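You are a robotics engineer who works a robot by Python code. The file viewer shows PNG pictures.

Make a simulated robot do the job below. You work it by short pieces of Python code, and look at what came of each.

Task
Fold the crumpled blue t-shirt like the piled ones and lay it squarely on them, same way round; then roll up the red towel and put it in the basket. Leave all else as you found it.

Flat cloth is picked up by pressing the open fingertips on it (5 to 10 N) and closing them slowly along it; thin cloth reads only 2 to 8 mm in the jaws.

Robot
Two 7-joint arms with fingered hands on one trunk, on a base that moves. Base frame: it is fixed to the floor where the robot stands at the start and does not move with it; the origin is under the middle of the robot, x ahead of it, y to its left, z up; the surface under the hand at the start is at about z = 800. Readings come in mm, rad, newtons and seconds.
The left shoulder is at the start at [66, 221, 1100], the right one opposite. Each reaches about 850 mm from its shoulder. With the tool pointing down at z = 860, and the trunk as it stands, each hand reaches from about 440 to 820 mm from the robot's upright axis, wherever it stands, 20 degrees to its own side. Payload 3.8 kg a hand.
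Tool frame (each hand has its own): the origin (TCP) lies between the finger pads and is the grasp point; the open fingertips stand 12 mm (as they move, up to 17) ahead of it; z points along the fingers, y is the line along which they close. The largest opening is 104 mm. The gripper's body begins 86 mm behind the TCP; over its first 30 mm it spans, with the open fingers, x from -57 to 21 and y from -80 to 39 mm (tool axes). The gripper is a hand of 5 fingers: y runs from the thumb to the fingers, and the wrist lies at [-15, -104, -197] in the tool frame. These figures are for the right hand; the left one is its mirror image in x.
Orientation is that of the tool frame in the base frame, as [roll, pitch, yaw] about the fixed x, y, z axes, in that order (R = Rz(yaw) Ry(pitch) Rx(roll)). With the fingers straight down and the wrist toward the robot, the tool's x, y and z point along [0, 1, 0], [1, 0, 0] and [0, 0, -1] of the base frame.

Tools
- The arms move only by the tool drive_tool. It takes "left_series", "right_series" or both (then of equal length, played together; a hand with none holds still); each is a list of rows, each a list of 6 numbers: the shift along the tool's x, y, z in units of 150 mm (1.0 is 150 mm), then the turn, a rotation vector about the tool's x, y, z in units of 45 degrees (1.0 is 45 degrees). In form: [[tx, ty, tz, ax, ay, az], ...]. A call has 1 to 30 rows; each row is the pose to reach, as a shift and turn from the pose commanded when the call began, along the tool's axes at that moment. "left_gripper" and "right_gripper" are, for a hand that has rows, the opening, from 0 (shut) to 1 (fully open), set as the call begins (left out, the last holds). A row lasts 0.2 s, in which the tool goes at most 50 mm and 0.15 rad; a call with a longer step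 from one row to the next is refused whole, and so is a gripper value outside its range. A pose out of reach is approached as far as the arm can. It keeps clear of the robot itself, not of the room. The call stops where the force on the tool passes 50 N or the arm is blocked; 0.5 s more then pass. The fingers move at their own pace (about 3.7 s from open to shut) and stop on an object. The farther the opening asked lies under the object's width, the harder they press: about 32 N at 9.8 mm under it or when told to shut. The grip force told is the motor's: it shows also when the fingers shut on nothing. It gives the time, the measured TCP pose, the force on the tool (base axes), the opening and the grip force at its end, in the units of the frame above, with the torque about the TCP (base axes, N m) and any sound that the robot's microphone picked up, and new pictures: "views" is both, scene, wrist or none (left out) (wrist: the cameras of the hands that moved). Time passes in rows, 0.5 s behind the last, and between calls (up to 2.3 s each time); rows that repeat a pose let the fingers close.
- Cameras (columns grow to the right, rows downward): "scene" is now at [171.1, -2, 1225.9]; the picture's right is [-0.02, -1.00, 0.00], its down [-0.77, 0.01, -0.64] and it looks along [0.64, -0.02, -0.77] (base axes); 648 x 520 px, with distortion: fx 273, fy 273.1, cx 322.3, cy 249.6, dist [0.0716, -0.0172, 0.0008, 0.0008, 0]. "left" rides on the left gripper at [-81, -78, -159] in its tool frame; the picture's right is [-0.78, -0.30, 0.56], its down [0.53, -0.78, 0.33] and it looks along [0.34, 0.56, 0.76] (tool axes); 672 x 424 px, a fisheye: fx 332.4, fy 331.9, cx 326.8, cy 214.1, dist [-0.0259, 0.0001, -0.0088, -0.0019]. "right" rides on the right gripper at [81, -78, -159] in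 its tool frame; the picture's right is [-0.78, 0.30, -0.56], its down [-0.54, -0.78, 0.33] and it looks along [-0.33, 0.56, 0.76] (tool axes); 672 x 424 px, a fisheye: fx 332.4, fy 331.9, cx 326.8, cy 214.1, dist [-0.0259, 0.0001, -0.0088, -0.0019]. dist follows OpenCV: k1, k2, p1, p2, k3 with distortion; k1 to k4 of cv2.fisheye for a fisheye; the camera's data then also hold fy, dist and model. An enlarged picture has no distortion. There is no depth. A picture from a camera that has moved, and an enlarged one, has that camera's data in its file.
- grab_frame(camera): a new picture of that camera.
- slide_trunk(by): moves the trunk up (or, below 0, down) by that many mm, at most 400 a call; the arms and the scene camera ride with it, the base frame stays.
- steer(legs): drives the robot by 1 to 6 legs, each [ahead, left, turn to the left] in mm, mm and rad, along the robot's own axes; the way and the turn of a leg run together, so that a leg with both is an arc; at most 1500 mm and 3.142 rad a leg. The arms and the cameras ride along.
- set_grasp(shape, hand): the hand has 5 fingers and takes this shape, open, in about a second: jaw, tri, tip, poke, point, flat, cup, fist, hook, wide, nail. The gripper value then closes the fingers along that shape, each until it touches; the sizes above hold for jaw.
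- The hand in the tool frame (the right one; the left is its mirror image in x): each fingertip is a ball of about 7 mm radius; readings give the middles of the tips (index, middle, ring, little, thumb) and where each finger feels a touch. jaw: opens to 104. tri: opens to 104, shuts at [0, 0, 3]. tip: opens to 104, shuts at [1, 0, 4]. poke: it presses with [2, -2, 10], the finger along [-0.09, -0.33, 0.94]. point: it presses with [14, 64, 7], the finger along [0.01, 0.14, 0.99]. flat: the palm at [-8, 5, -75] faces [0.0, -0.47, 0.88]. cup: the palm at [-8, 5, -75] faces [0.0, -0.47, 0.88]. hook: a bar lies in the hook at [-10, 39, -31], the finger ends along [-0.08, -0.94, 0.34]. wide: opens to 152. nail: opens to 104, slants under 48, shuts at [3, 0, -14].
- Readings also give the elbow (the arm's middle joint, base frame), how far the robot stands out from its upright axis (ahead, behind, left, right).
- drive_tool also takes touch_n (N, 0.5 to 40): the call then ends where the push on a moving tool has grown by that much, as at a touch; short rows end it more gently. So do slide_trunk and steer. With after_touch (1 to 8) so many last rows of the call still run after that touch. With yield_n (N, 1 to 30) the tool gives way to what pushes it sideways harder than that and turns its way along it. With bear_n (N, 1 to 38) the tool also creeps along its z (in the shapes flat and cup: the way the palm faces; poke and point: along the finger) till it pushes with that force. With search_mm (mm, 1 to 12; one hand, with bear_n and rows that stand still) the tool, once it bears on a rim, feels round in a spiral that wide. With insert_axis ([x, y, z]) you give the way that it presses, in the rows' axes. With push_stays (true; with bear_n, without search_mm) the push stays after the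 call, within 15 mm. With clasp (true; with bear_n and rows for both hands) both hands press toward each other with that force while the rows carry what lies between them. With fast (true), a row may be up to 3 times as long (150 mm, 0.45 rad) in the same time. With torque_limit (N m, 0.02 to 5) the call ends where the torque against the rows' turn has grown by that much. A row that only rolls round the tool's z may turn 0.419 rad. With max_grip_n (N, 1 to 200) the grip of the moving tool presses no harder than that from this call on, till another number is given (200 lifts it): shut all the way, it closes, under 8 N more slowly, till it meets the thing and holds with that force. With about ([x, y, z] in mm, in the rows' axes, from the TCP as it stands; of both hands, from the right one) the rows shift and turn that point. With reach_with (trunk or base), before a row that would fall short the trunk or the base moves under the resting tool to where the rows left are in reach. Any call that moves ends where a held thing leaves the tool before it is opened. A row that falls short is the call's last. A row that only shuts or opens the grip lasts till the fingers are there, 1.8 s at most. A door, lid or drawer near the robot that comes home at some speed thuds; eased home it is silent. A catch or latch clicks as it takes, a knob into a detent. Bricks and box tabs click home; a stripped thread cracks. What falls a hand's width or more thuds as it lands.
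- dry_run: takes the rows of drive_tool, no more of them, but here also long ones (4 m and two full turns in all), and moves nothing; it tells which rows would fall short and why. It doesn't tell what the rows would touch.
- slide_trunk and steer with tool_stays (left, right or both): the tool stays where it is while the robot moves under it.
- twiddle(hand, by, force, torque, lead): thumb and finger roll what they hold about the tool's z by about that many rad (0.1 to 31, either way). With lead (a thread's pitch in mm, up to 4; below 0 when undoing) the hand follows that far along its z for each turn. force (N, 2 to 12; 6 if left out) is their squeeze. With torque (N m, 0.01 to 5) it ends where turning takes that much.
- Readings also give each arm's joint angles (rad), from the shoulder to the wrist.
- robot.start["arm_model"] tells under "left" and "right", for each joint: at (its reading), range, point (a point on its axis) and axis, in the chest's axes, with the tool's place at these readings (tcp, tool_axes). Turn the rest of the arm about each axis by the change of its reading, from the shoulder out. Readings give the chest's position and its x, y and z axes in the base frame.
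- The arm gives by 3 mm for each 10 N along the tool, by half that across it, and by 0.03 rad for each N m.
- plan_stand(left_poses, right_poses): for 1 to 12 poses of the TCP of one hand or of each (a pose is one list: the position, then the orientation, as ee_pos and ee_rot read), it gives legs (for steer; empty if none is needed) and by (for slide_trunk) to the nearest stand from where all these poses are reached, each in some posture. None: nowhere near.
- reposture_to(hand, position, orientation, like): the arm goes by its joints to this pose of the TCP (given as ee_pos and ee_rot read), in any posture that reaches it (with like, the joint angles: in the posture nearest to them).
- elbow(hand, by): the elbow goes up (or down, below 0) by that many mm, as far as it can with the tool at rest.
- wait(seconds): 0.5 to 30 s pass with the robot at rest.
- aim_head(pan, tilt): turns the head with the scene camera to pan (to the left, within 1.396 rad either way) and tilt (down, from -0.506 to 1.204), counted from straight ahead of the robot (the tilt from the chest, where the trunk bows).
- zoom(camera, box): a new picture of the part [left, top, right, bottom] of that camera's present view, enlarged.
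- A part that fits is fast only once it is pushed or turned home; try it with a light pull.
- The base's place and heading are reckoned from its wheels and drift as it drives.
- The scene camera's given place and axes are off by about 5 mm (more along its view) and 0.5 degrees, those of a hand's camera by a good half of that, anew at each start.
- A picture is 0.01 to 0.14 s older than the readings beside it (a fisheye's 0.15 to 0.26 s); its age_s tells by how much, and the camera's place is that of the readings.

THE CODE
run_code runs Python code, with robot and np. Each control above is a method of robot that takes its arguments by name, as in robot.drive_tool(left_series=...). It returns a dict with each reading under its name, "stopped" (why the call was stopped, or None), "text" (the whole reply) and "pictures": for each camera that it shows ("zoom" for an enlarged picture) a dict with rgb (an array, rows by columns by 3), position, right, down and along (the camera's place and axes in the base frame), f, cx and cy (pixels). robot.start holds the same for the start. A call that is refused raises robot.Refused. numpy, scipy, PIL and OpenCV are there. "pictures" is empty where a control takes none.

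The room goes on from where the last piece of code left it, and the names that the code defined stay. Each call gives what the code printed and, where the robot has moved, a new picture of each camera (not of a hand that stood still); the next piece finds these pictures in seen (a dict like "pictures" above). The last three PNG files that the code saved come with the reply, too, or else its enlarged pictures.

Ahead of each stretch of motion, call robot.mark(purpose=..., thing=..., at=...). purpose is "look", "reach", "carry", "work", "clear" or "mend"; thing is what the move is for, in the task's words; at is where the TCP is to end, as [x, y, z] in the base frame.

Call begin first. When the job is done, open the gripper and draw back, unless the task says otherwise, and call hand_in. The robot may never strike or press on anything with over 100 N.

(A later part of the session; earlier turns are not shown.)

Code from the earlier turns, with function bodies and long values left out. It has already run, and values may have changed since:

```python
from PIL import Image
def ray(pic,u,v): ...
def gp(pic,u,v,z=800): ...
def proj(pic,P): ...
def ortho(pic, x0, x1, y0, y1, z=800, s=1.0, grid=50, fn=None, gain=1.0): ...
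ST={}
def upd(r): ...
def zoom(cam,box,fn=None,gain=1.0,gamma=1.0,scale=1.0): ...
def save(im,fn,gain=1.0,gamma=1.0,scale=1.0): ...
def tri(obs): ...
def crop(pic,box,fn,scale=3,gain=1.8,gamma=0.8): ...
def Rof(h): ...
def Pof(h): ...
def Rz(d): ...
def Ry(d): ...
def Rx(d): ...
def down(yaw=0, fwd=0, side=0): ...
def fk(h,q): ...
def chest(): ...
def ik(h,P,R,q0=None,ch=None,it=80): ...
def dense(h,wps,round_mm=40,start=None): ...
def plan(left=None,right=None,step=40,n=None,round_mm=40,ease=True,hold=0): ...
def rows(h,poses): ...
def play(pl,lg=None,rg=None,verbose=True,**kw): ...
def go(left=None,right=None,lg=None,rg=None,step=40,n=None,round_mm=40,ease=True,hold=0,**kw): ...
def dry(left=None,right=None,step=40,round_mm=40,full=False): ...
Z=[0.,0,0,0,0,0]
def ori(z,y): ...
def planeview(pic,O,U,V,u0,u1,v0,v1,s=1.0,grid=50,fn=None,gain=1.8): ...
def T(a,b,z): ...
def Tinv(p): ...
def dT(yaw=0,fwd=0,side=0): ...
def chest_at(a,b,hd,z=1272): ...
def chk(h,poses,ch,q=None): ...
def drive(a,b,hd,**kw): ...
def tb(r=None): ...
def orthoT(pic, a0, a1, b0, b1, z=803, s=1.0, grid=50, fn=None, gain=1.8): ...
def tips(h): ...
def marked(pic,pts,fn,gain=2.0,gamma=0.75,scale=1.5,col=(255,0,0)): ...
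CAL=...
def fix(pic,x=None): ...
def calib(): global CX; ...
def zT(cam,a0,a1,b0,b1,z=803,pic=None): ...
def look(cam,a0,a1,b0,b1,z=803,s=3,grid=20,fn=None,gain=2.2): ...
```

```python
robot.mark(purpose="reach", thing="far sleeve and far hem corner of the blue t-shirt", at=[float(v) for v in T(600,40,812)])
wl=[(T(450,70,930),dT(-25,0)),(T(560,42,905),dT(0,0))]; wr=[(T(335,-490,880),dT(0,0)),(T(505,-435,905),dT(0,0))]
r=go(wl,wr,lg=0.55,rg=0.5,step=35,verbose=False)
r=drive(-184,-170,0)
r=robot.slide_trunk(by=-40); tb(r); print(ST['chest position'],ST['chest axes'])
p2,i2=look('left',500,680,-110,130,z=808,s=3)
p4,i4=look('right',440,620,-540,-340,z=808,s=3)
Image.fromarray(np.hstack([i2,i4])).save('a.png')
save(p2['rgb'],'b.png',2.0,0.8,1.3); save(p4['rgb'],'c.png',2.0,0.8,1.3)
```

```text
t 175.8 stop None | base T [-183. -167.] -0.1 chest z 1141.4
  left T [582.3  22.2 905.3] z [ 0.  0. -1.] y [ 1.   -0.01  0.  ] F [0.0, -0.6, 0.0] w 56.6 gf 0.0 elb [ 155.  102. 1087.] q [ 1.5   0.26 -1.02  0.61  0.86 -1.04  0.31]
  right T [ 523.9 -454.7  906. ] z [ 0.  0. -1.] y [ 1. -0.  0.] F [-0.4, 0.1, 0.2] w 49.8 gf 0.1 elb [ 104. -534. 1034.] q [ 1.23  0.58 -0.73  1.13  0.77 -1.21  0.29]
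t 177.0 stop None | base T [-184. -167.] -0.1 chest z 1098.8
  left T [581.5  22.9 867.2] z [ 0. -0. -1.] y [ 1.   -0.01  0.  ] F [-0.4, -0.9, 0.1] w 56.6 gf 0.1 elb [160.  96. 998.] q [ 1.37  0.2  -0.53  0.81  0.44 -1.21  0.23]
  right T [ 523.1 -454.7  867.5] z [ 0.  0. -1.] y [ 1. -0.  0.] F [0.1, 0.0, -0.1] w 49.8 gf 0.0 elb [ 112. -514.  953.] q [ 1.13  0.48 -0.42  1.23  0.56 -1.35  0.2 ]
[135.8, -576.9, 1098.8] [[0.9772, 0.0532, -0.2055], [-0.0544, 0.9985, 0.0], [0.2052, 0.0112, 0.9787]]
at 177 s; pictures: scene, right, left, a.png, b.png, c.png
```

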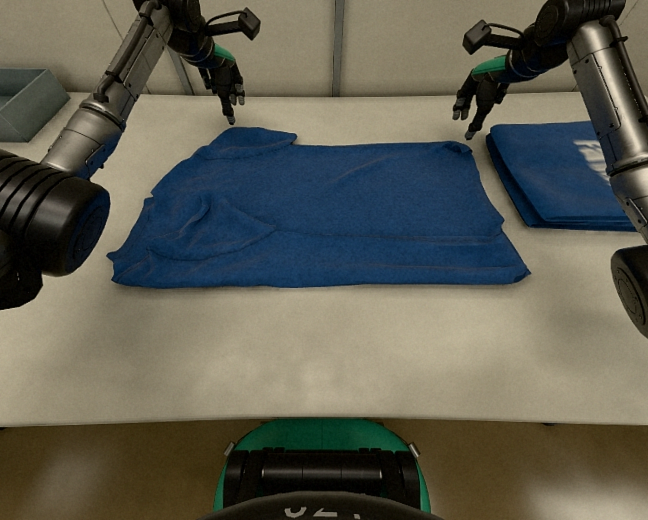

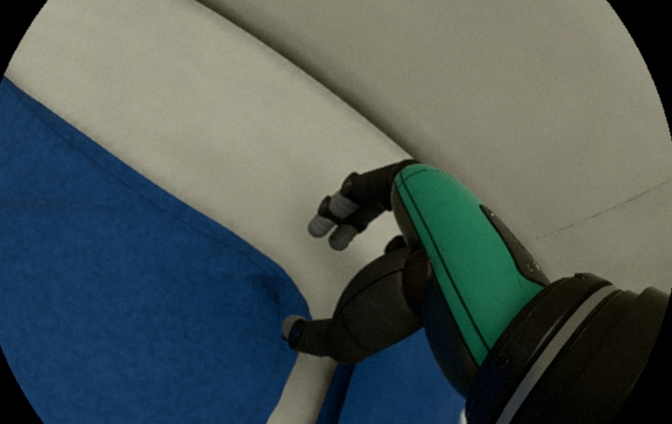

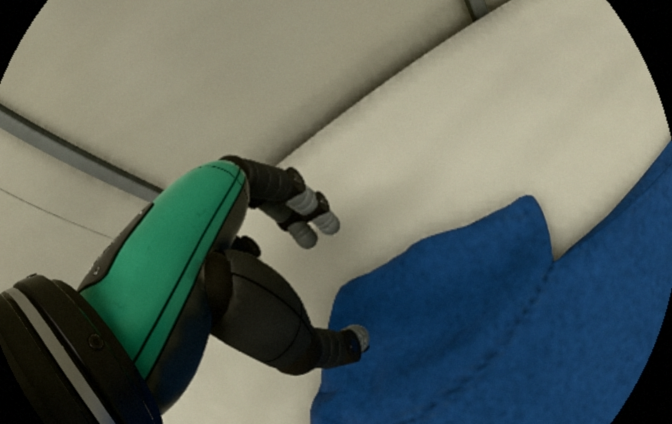

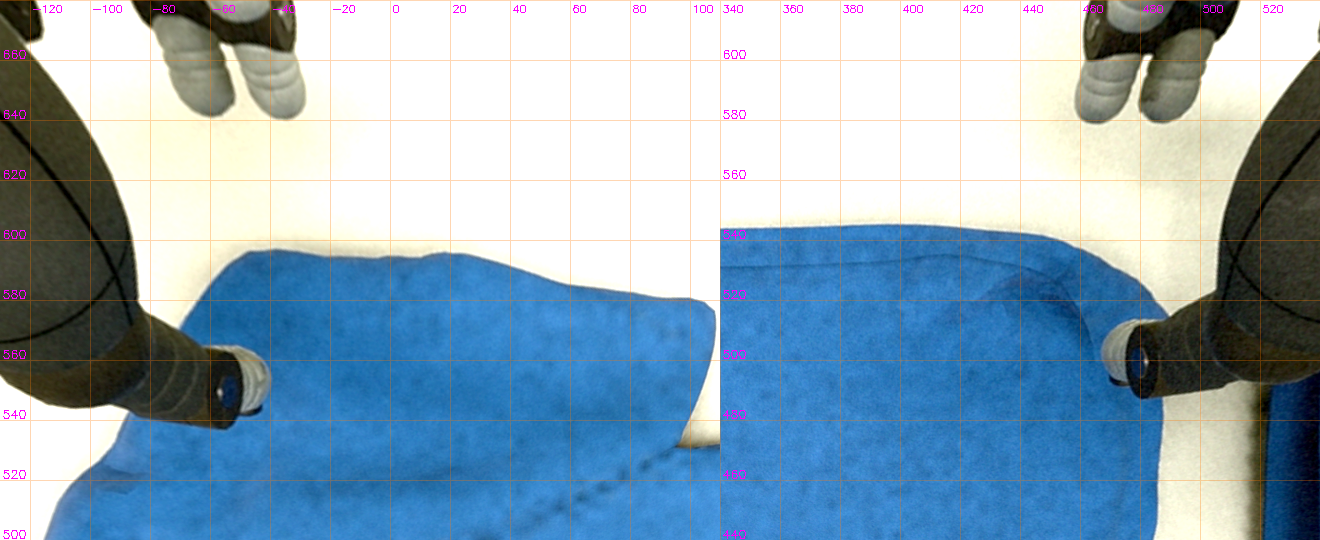

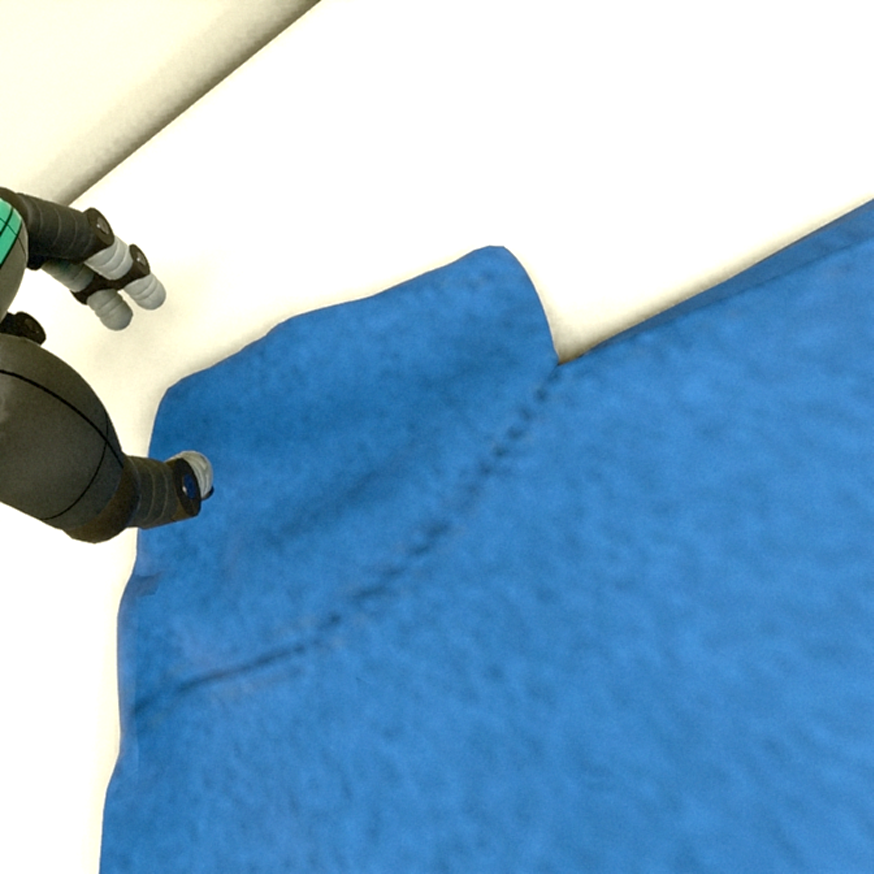

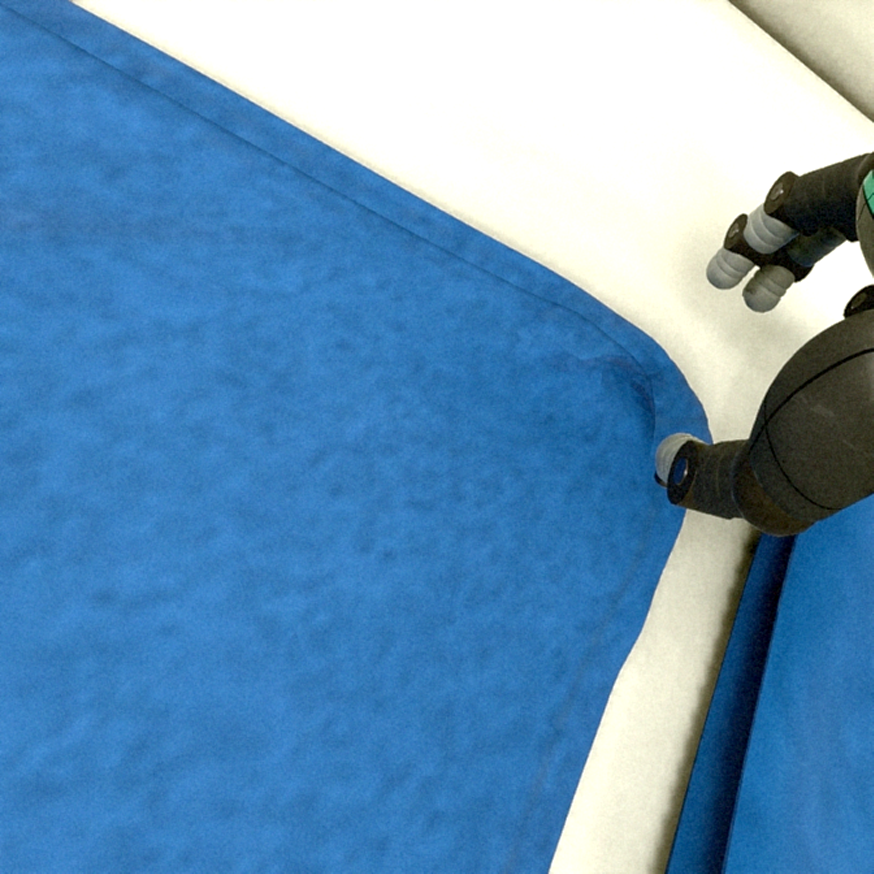

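```python
wl=[(T(580,28,840),dT(0,0)),(T(579,28,819),dT(0,0))]; wr=[(T(528,-442,840),dT(0,0)),(T(528,-440,817),dT(0,0))]
r=go(wl,wr,lg=0.38,rg=0.38,step=14,round_mm=5,verbose=False)
r=robot.drive_tool(left_series=[Z]*6,right_series=[Z]*6,bear_n=5); tb(r)
a=zoom('left',[240,150,480,390]); b=zoom('right',[190,150,430,390])
save(np.hstack([a['rgb'],b['rgb']]),'a.png',2.0,0.8)
```

```text
t 180.4 stop None | base T [-183. -167.] -0.1 chest z 1098.8
  left T [579.4  27.4 812.6] z [-0.  0. -1.] y [ 1.  0. -0.] F [0.6, -0.9, 3.9] w 39.9 gf 0.0 elb [153.  95. 978.] q [ 1.29  0.2  -0.54  0.77  0.42 -1.11  0.23]
  right T [ 528.7 -440.   810.9] z [-0. -0. -1.] y [ 1. -0. -0.] F [0.0, 0.0, 5.7] w 39.5 gf 0.1 elb [ 107. -502.  936.] q [ 1.07  0.44 -0.45  1.16  0.51 -1.23  0.21]
at 180 s; pictures: scene, right, left, a.png
```

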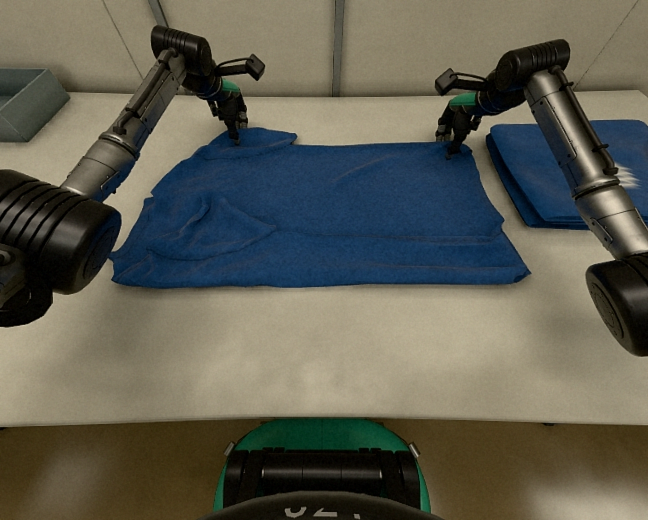

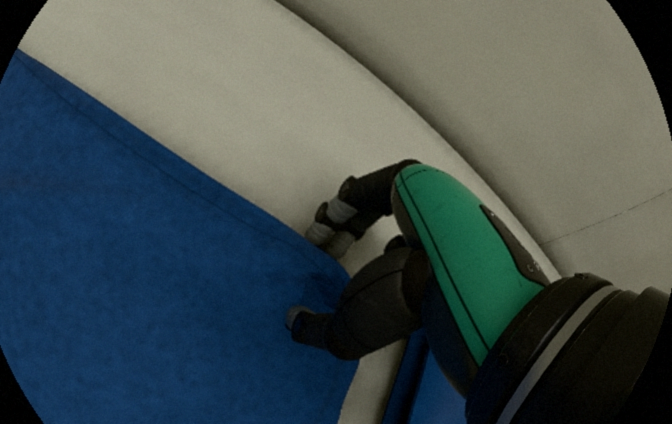

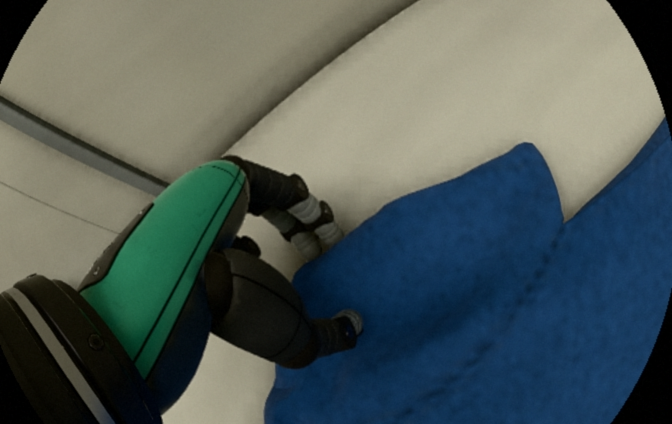

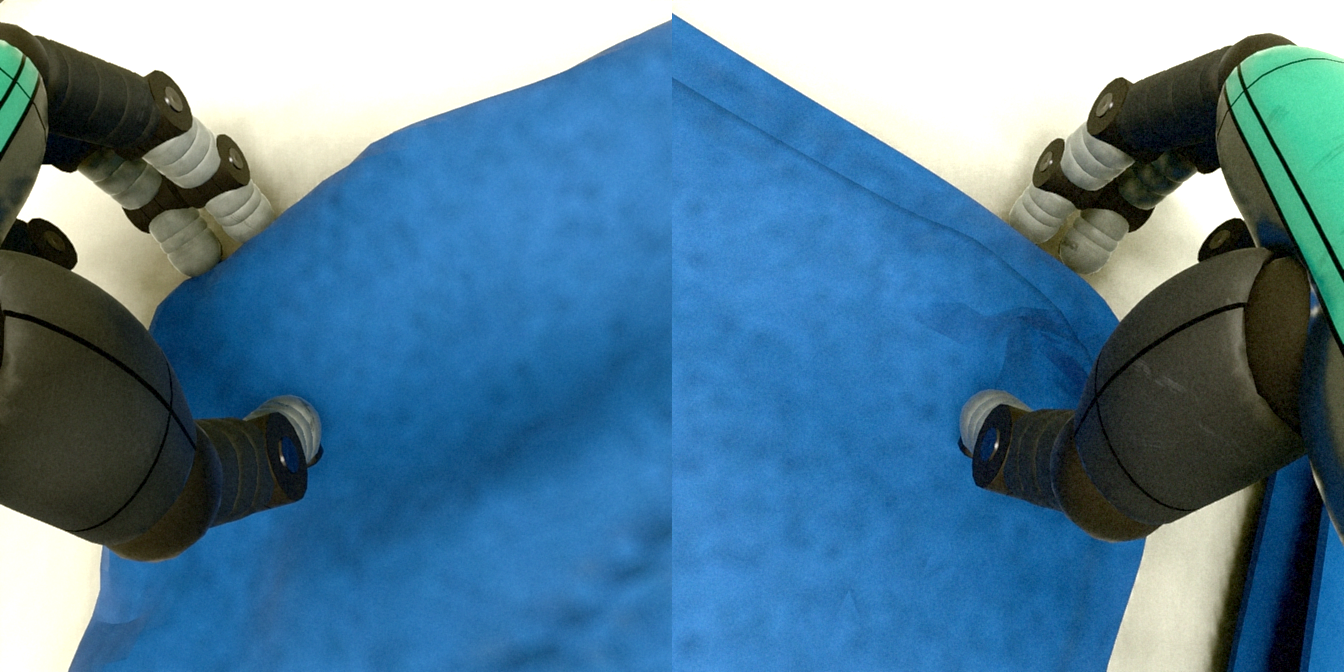

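```python
c1=zoom('scene',[205,105,275,161]); c2=zoom('scene',[420,115,490,171])
tl,tr=tips('left'),tips('right')
print(marked(fix(c1),tl[[0,1,4]],'b.png')); print(marked(fix(c2),tr[[0,1,4]],'c.png'))
rw=[[0,-2.0*(i+1)/150,0,0,0,0] for i in range(6)]+[[0,-12/150,0,0,0,0]]*2
r=robot.drive_tool(left_series=rw,right_series=rw,left_gripper=0,right_gripper=0,bear_n=5); tb(r)
print(ST['left_fingertips'],ST['right_fingertips'])
a=zoom('left',[240,150,480,390]); b=zoom('right',[190,150,430,390])
save(np.hstack([a['rgb'],b['rgb']]),'a.png',2.0,0.8)
```

```text
[[608.80053732 344.6116098 ]
 [504.73156439 344.47125071]
 [503.64801405 525.36003855]]
[[257.25704068 389.7365354 ]
 [366.44676459 392.19913585]
 [392.45751297 598.40970893]]
t 182.5 stop None | base T [-183. -167.] -0.1 chest z 1098.8
  left T [567.7  27.8 813.1] z [ 0.  0. -1.] y [ 1. -0.  0.] F [-1.0, -0.4, 6.3] w 0.0 gf 32.0 elb [144. 106. 964.] q [ 1.23  0.24 -0.53  0.9   0.42 -1.16  0.26]
  right T [ 516.9 -439.   812. ] z [-0. -0. -1.] y [ 1. -0. -0.] F [0.8, 0.5, 5.1] w 0.0 gf 28.2 elb [  98. -509.  929.] q [ 1.03  0.46 -0.44  1.24  0.52 -1.26  0.23]
[[-8.2, 2.2, 4.2], [8.5, 2.8, 5.0], [25.2, -7.1, -56.7], [36.9, -8.7, -62.0], [0.9, -12.7, 4.3]] [[7.7, 0.7, 3.7], [-8.0, 2.8, 4.8], [-25.4, -6.7, -55.0], [-36.8, -7.8, -62.7], [-0.5, -12.9, 4.3]]
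at 183 s; pictures: scene, right, left, b.png, c.png, a.png
```

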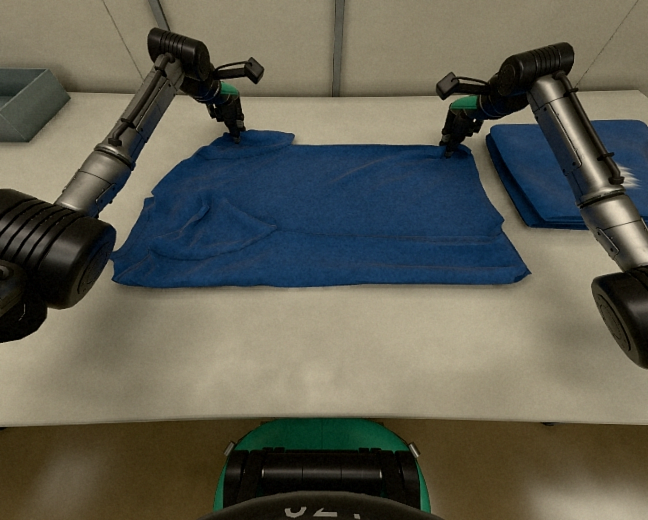

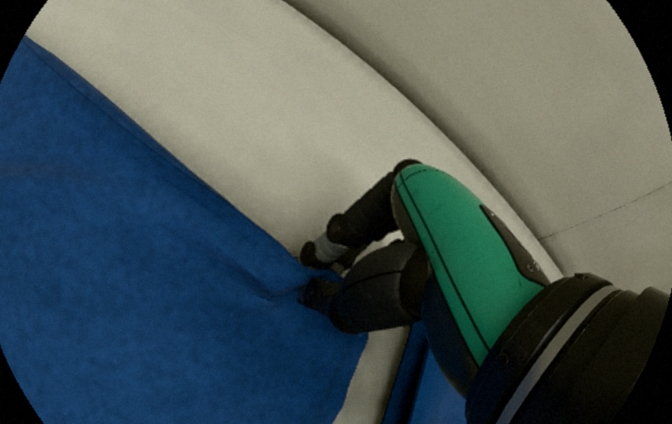

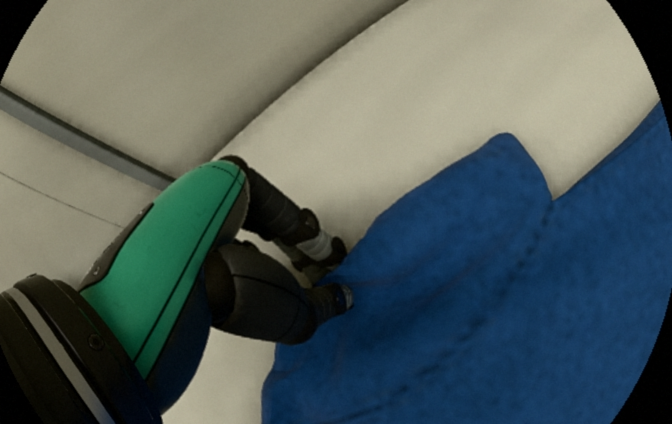

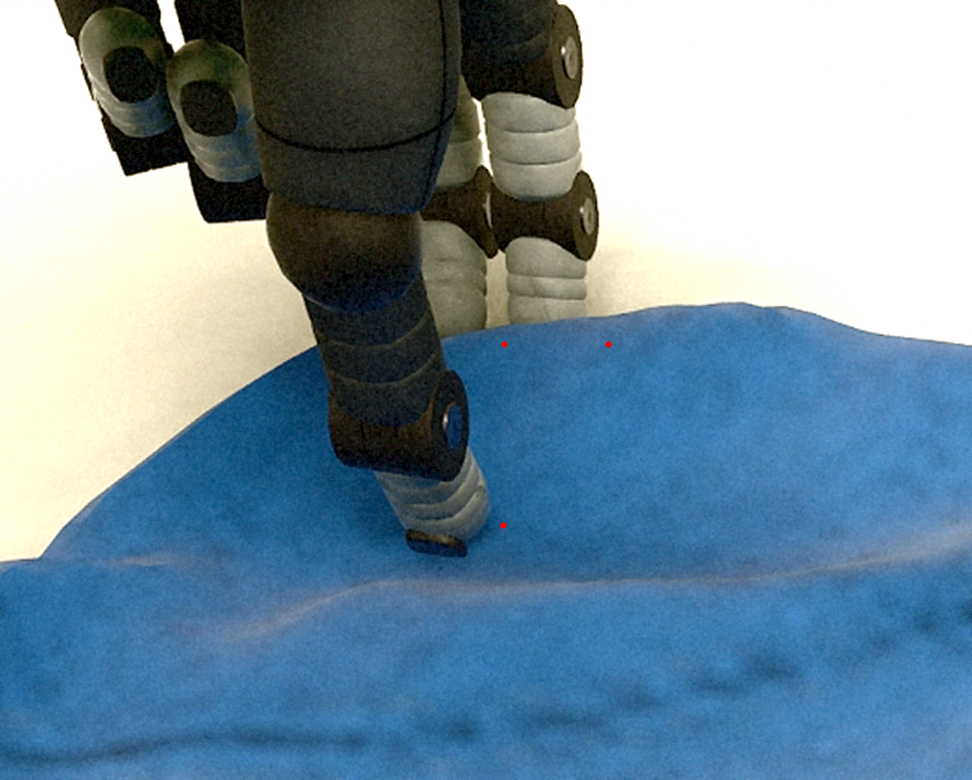

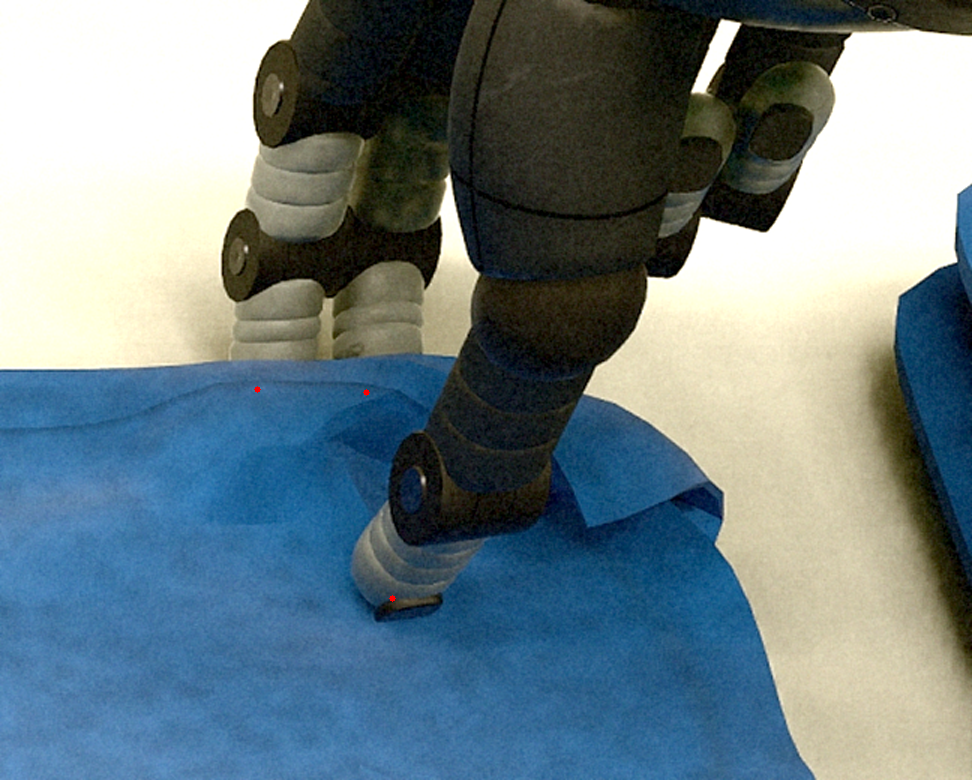

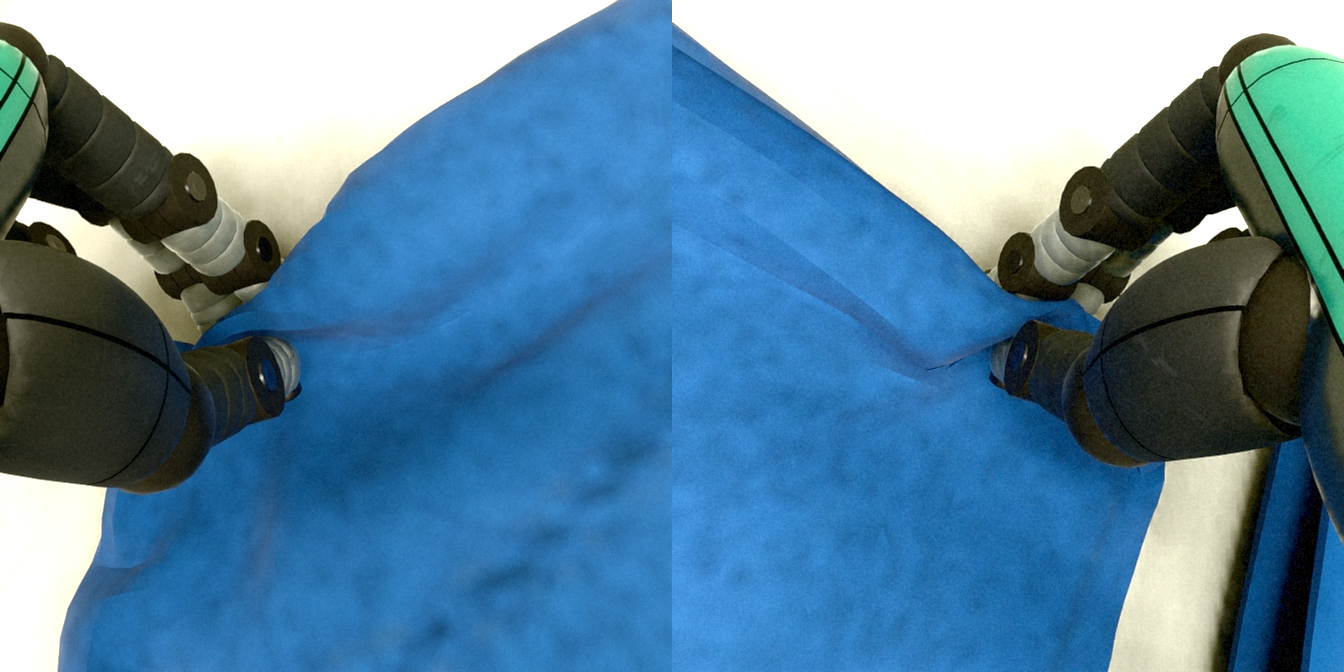

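```python
CAL+= [(c1,452/1.5,508/1.5,tl[4]),(c2,398/1.5,570/1.5,tr[4])]; calib()
robot.mark(purpose="work", thing="blue t-shirt: fold the far side in", at=[float(v) for v in T(350,28,835)])
wl=[(T(555,29,848),dT(0,3)),(T(490,30,895),dT(0,10)),(T(425,30,890),dT(0,18)),(T(380,30,858),dT(0,22))]
wr=[(T(512,-440,832),dT(0,3)),(T(485,-440,852),dT(0,10)),(T(458,-440,852),dT(0,18)),(T(436,-440,840),dT(0,24))]
for h,w in(('left',wl),('right',wr)): chk(h,w,chest())
r=dry(wl,wr,step=20,round_mm=20)
r=go(wl,wr,step=20,round_mm=20)
p1,i1=look('scene',130,600,-540,240,z=810,s=1.4,grid=50,fn='a.png',gain=2.0)
p2,i2=look('left',330,600,-300,200,z=810,s=1.4,grid=50,gain=2.0)
p3,i3=look('right',330,600,-540,-140,z=810,s=1.4,grid=50,gain=2.0)
Image.fromarray(np.hstack([i2,i3])).save('b.png')
```

```text
[-1.6700e-02 -4.1000e-03 -3.8000e-03 -2.7800e-02  3.0967e+00  7.3339e+00] [[ 0.   0.3 -0.1]
 [ 1.6 -1.4  2.2]
 [ 2.8  0.5  0.8]
 [-1.6  1.5 -0.9]
 [-2.1  3.6 -1. ]
 [ 0.7 -3.9 -1.3]
 [-0.8  0.9 -1.6]]
  l [555.  29. 848.] [ 1.18  0.3  -0.52  1.11  0.42 -1.24  0.31] err 0 0.0 elb [133. 125. 953.] wr [ 440.   44. 1039.]
  l [490.  30. 895.] [ 0.98  0.46 -0.46  1.63  0.4  -1.38  0.44] err 0 0.0 elb [ 90. 171. 918.] wr [ 353.   45. 1071.]
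  l [425.  30. 890.] [ 0.71  0.6  -0.4   2.01  0.31 -1.33  0.58] err 0 0.0 elb [ 26. 208. 887.] wr [ 265.   45. 1045.]
  l [380.  30. 858.] [ 0.46  0.68 -0.36  2.19  0.18 -1.22  0.68] err 0 0.0 elb [-31. 229. 872.] wr [ 209.   45. 1002.]
  r [ 512. -440.  832.] [ 1.    0.5  -0.42  1.34  0.52 -1.27  0.26] err 0 0.0 elb [  89. -518.  926.] wr [ 397. -455. 1023.]
  r [ 485. -440.  852.] [ 0.85  0.59 -0.36  1.61  0.49 -1.24  0.34] err 0 0.0 elb [  54. -543.  908.] wr [ 348. -455. 1028.]
  r [ 458. -440.  852.] [ 0.65  0.66 -0.3   1.82  0.42 -1.11  0.43] err 0 0.0 elb [   9. -563.  890.] wr [ 298. -455. 1007.]
  r [ 436. -440.  840.] [ 0.46  0.7  -0.24  1.95  0.32 -0.98  0.51] err 0 0.0 elb [ -31. -573.  878.] wr [ 260. -455.  978.]
dry 14 rows: every row is in reach
left fingertips at the last pose, as now bent (base frame): [[666.0, -358.0, 852.0], [665.0, -341.0, 853.0], [629.0, -326.0, 910.0], [626.0, -315.0, 915.0], [651.0, -350.0, 848.0]]
right fingertips at the last pose, as now bent (base frame): [[743.0, -807.0, 833.0], [747.0, -825.0, 835.0], [712.0, -844.0, 889.0], [709.0, -855.0, 895.0], [734.0, -818.0, 830.0]]
t 186.4 stop None | base T [-183. -167.] -0.1 chest z 1099.0
  left T [380.1  29.5 855.8] z [ 0.37 -0.   -0.93] y [0.93 0.   0.37] F [-0.3, -1.0, 0.2] w 0.0 gf 31.7 elb [-33. 225. 869.] q [ 0.45  0.67 -0.35  2.19  0.18 -1.22  0.67]
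  right T [ 435.6 -441.4  836.4] z [ 0.4   0.   -0.91] y [0.91 0.   0.4 ] F [0.2, 0.2, 0.3] w 0.0 gf 32.2 elb [ -32. -568.  873.] q [ 0.45  0.68 -0.22  1.95  0.32 -0.98  0.49]
at 187 s; pictures: scene, right, left, a.png, b.png
```

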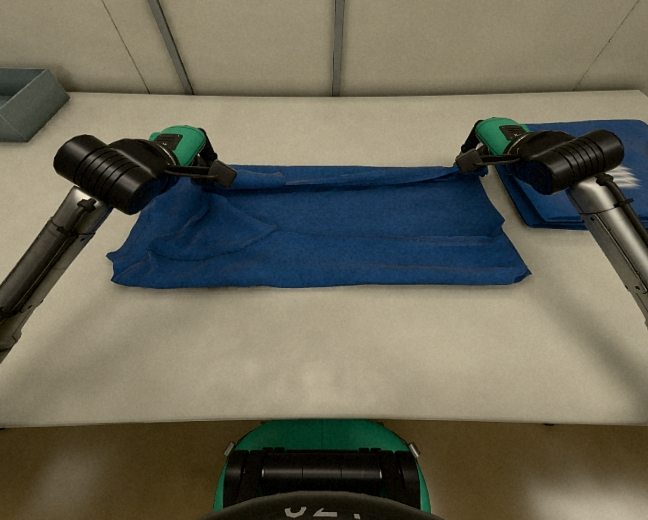

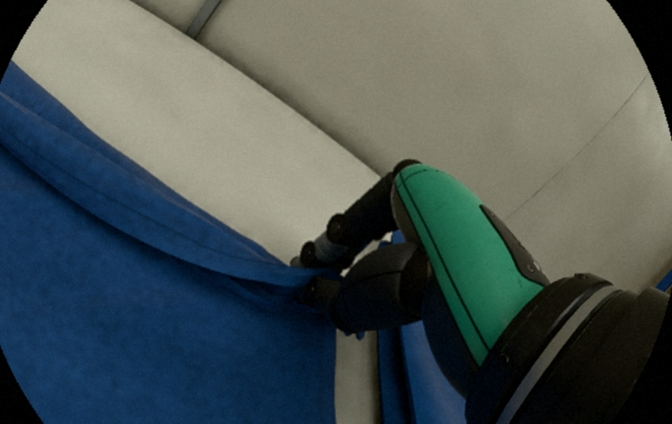

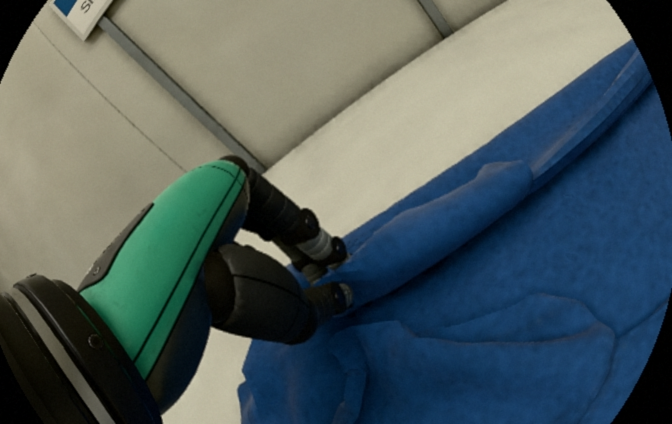

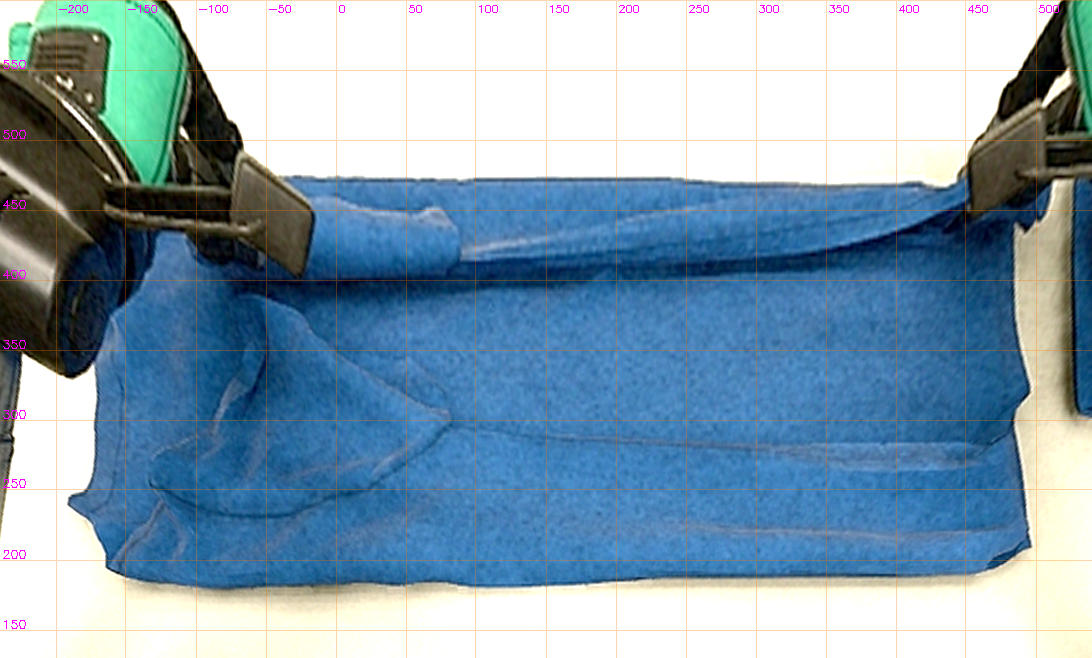

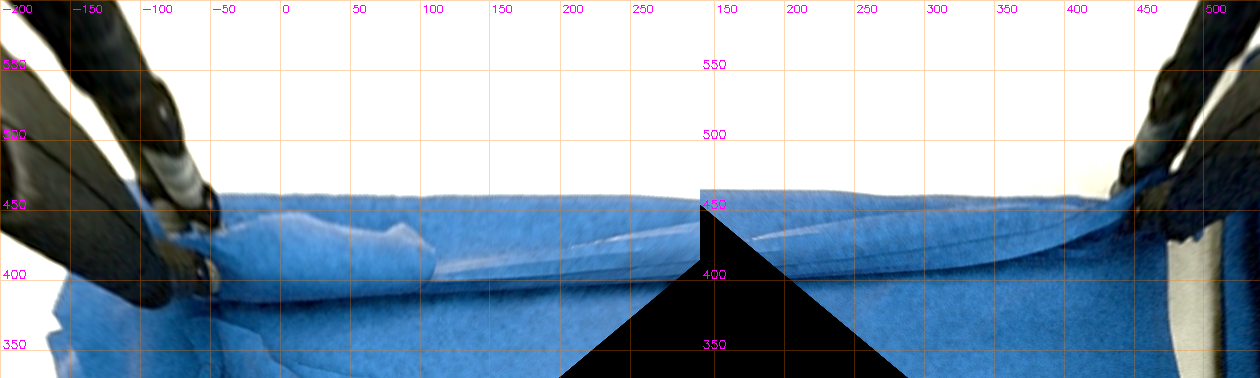

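```python
r=robot.slide_trunk(by=110,tool_stays='both'); tb(r)
wl=[(T(362,30,845),dT(0,25)),(T(345,31,833),dT(0,28))]; wr=[(T(422,-442,830),dT(0,28)),(T(408,-443,823),dT(0,32))]
r=go(wl,wr,step=10,round_mm=8)
p1,i1=look('scene',130,600,-540,240,z=810,s=1.4,grid=50,fn='a.png',gain=2.0)
p2,i2=look('left',280,560,-300,200,z=810,s=1.4,grid=50,gain=2.0)
p3,i3=look('right',280,560,-540,-140,z=810,s=1.4,grid=50,gain=2.0)
Image.fromarray(np.hstack([i2,i3])).save('b.png')
```

```text
t 189.0 stop None | base T [-183. -167.] -0.1 chest z 1211.5
  left T [380.4  29.5 853.7] z [ 0.37 -0.   -0.93] y [0.93 0.   0.37] F [-0.2, -1.1, 0.1] w 0.0 gf 32.5 elb [-77. 203. 968.] q [ 0.28  0.59 -0.47  1.87 -0.   -0.89  0.74]
  right T [ 436.  -440.6  835.5] z [ 0.4   0.   -0.91] y [0.91 0.   0.4 ] F [0.0, 0.6, 0.1] w 0.0 gf 32.0 elb [ -58. -536.  971.] q [ 0.34  0.56 -0.34  1.58  0.18 -0.66  0.5 ]
t 191.2 stop None | base T [-183. -167.] -0.1 chest z 1211.6
  left T [344.8  31.6 834.6] z [ 0.47 -0.   -0.88] y [ 0.88 -0.    0.47] F [0.1, -1.4, 0.7] w 0.0 gf 32.0 elb [-130.  205.  958.] q [ 0.06  0.59 -0.41  1.95 -0.24 -0.74  0.86]
  right T [ 407.9 -443.4  823.6] z [ 0.53  0.   -0.85] y [ 0.85 -0.    0.53] F [0.2, 0.5, 0.5] w 0.0 gf 32.3 elb [-108. -524.  952.] q [ 0.14  0.5  -0.23  1.66 -0.02 -0.46  0.57]
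at 191 s; pictures: scene, right, left, a.png, b.png
```

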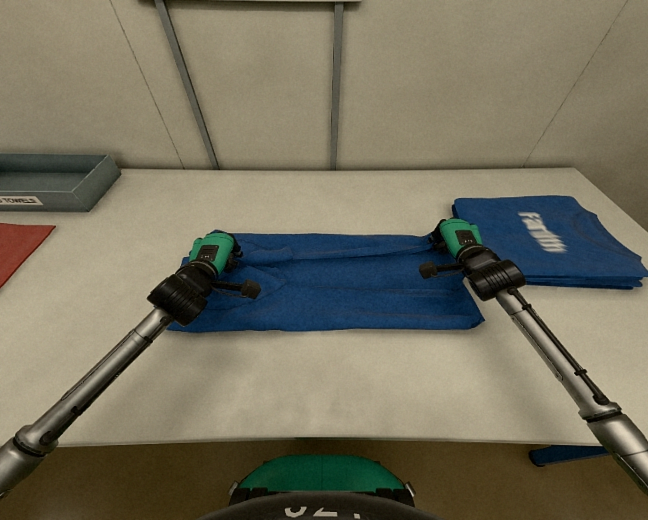

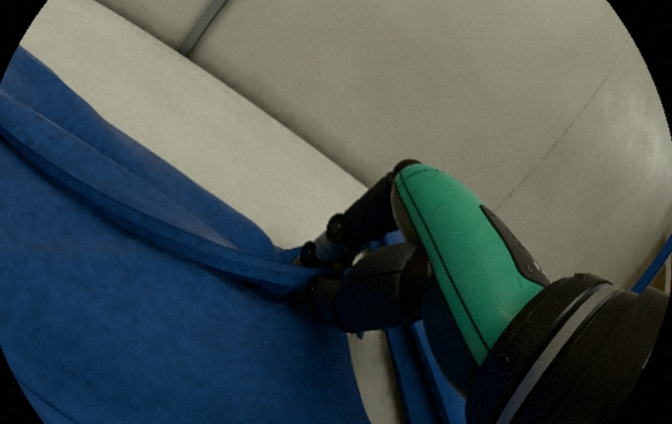

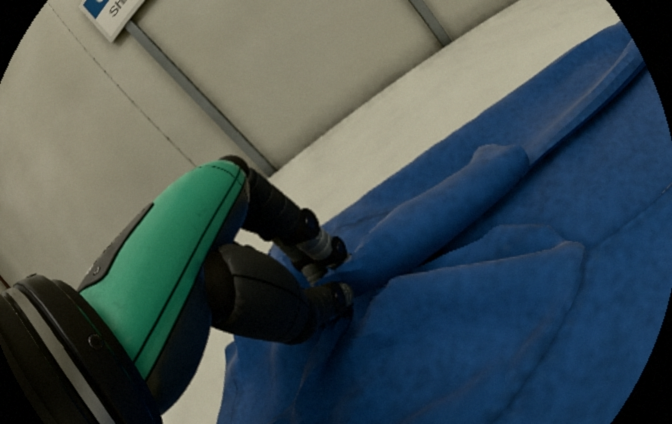

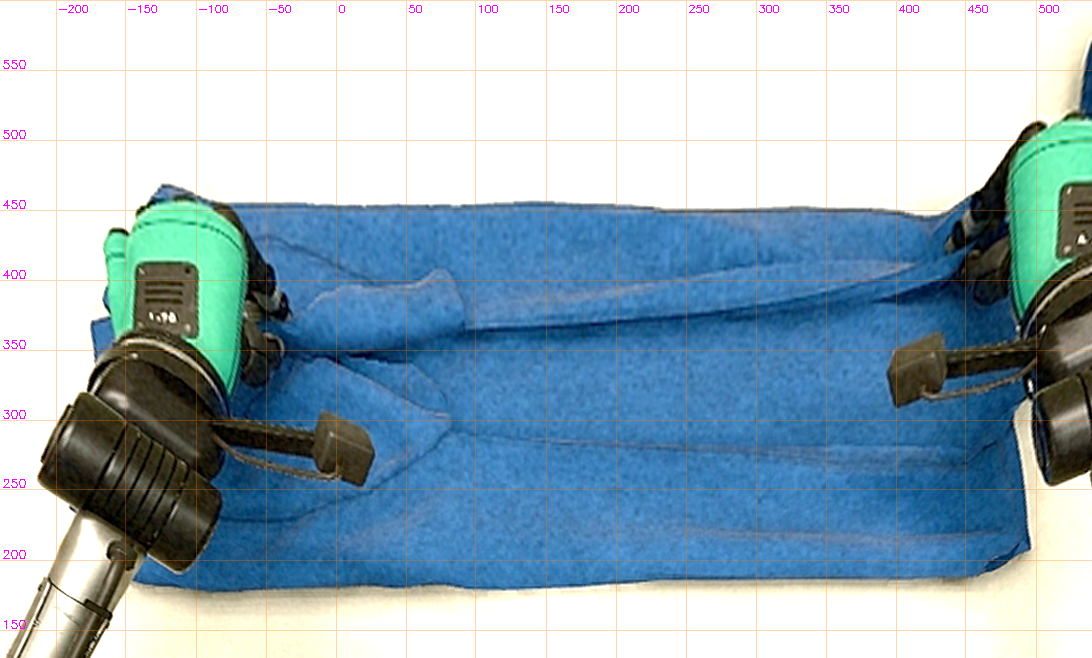

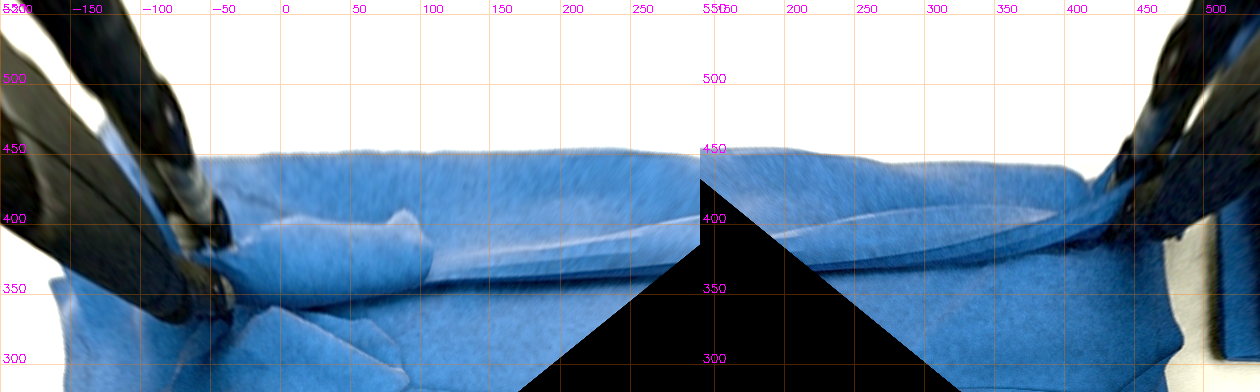

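```python
robot.mark(purpose="clear", thing="blue t-shirt", at=[float(v) for v in T(330,110,930)])
r=go([(T(347,30,835),dT(0,8))],[(T(412,-442,825),dT(0,8))],n=4,ease=False,verbose=False)
r=go([(T(347,30,838),None)],[(T(412,-442,828),None)],lg=0.35,rg=0.35,n=5,ease=False,verbose=False)
r=go([(T(347,32,880),None),(T(300,190,950),dT(-45,0))],[(T(412,-442,870),None),(T(380,-470,960),dT(35,0))],lg=0.5,rg=0.5,step=35)
p1,i1=look('scene',130,550,-540,240,z=810,s=1.5,grid=50,fn='a.png',gain=2.0)
save(p1['rgb'],'b.png',2.0,0.8,1.8)
```

```text
t 197.2 stop None | base T [-183. -167.] -0.1 chest z 1213.3
  left T [300.4 190.6 951.8] z [ 0. -0. -1.] y [ 0.71 -0.7   0.01] F [-0.1, -0.1, 0.3] w 51.3 gf 0.1 elb [ -87.  314. 1095.] q [ 0.37  1.13 -0.16  1.71  1.53 -1.22 -0.6 ]
  right T [ 378.9 -470.3  960.2] z [ 0.01 -0.   -1.  ] y [0.82 0.58 0.  ] F [-0.2, 0.3, -0.1] w 50.9 gf 0.1 elb [  -9. -596. 1058.] q [ 0.7   0.82 -0.34  1.57  1.16 -1.32 -0.36]
at 197 s; pictures: scene, right, left, a.png, b.png
```

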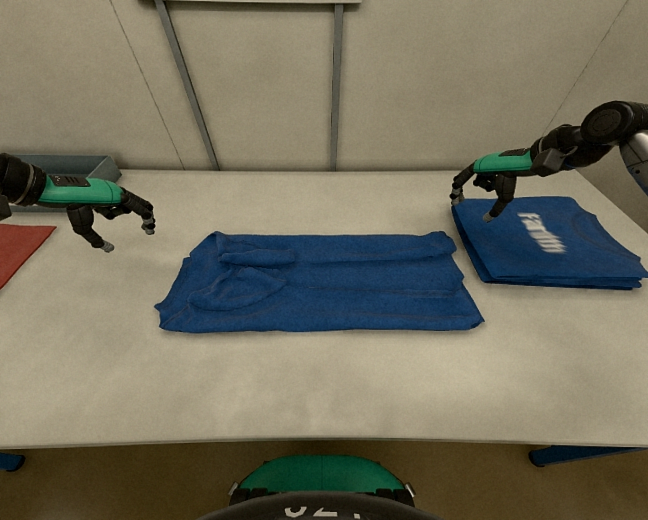

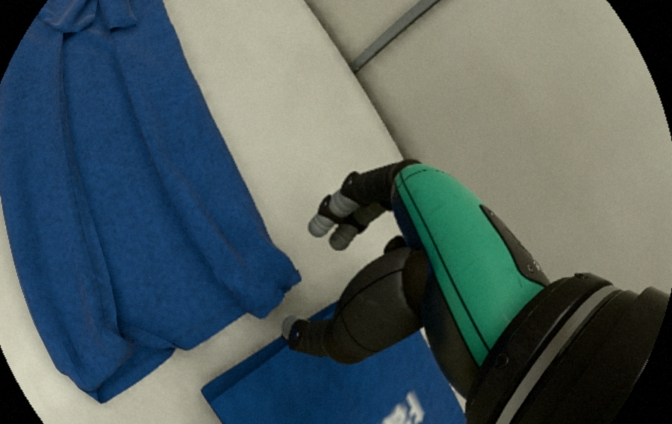

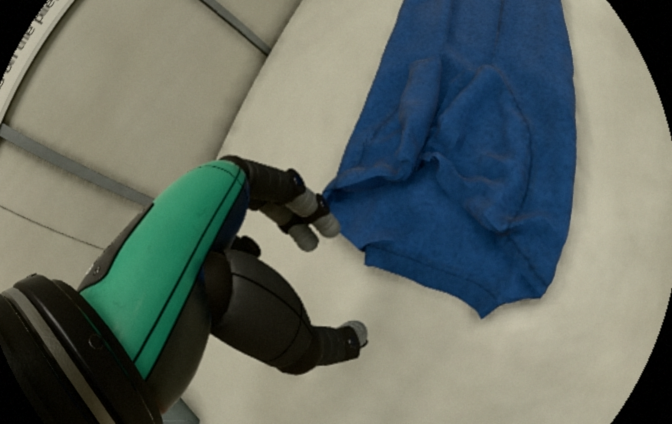

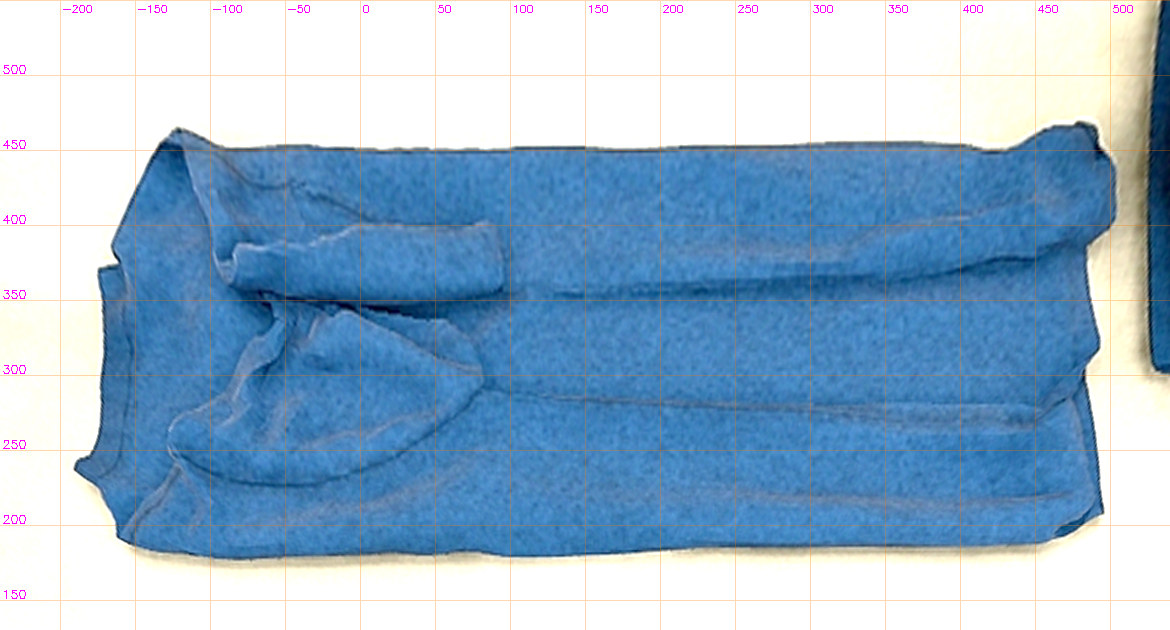

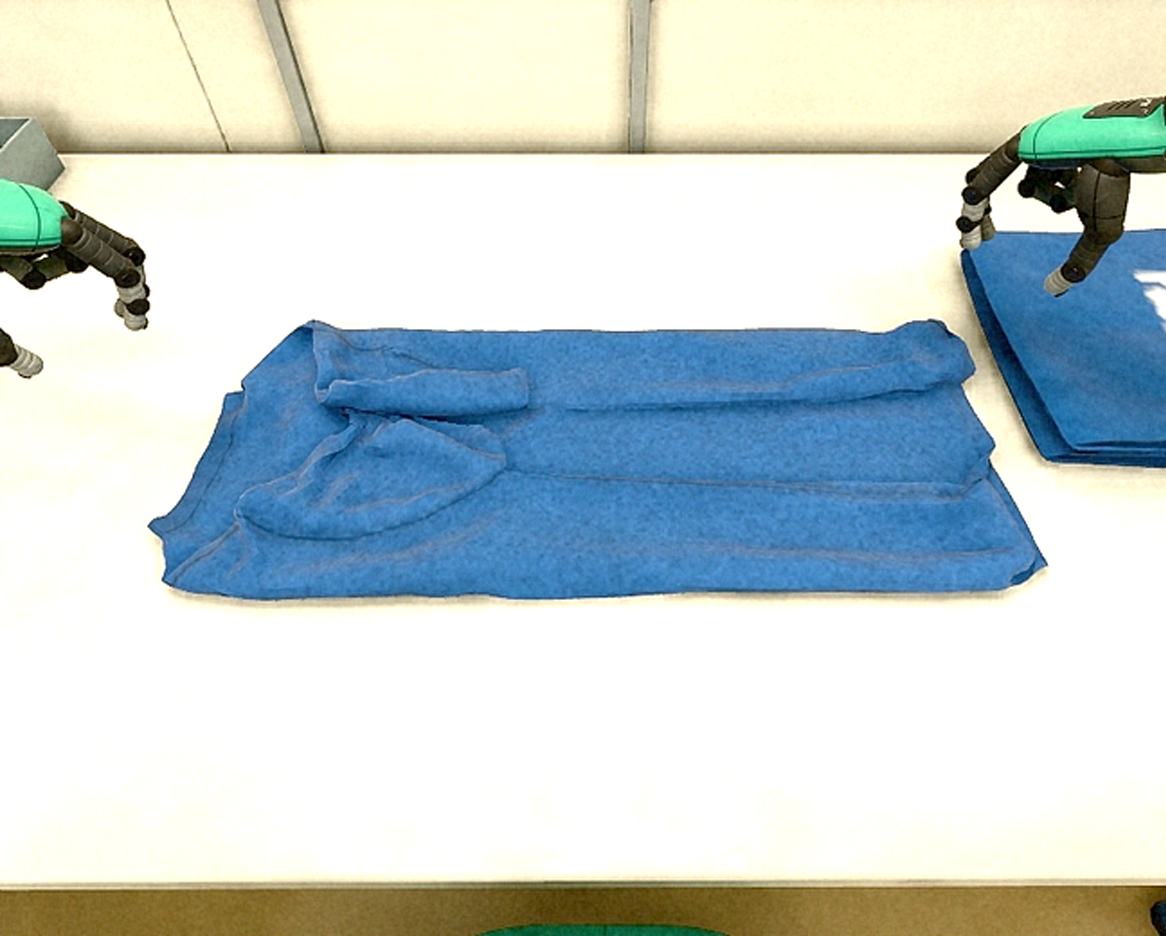

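```python
pl_=zoom('left',[310,40,600,330],'a.png',2.2,0.8,1.7)
ps_=fix(zoom('scene',[145,215,315,345],'b.png',2.4,0.8,1.7))
orthoT(pl_,140,500,-120,220,z=808,s=2.5,grid=20,fn='c.png',gain=2.2)
```

```text
at 197 s; pictures: a.png, b.png, c.png
```

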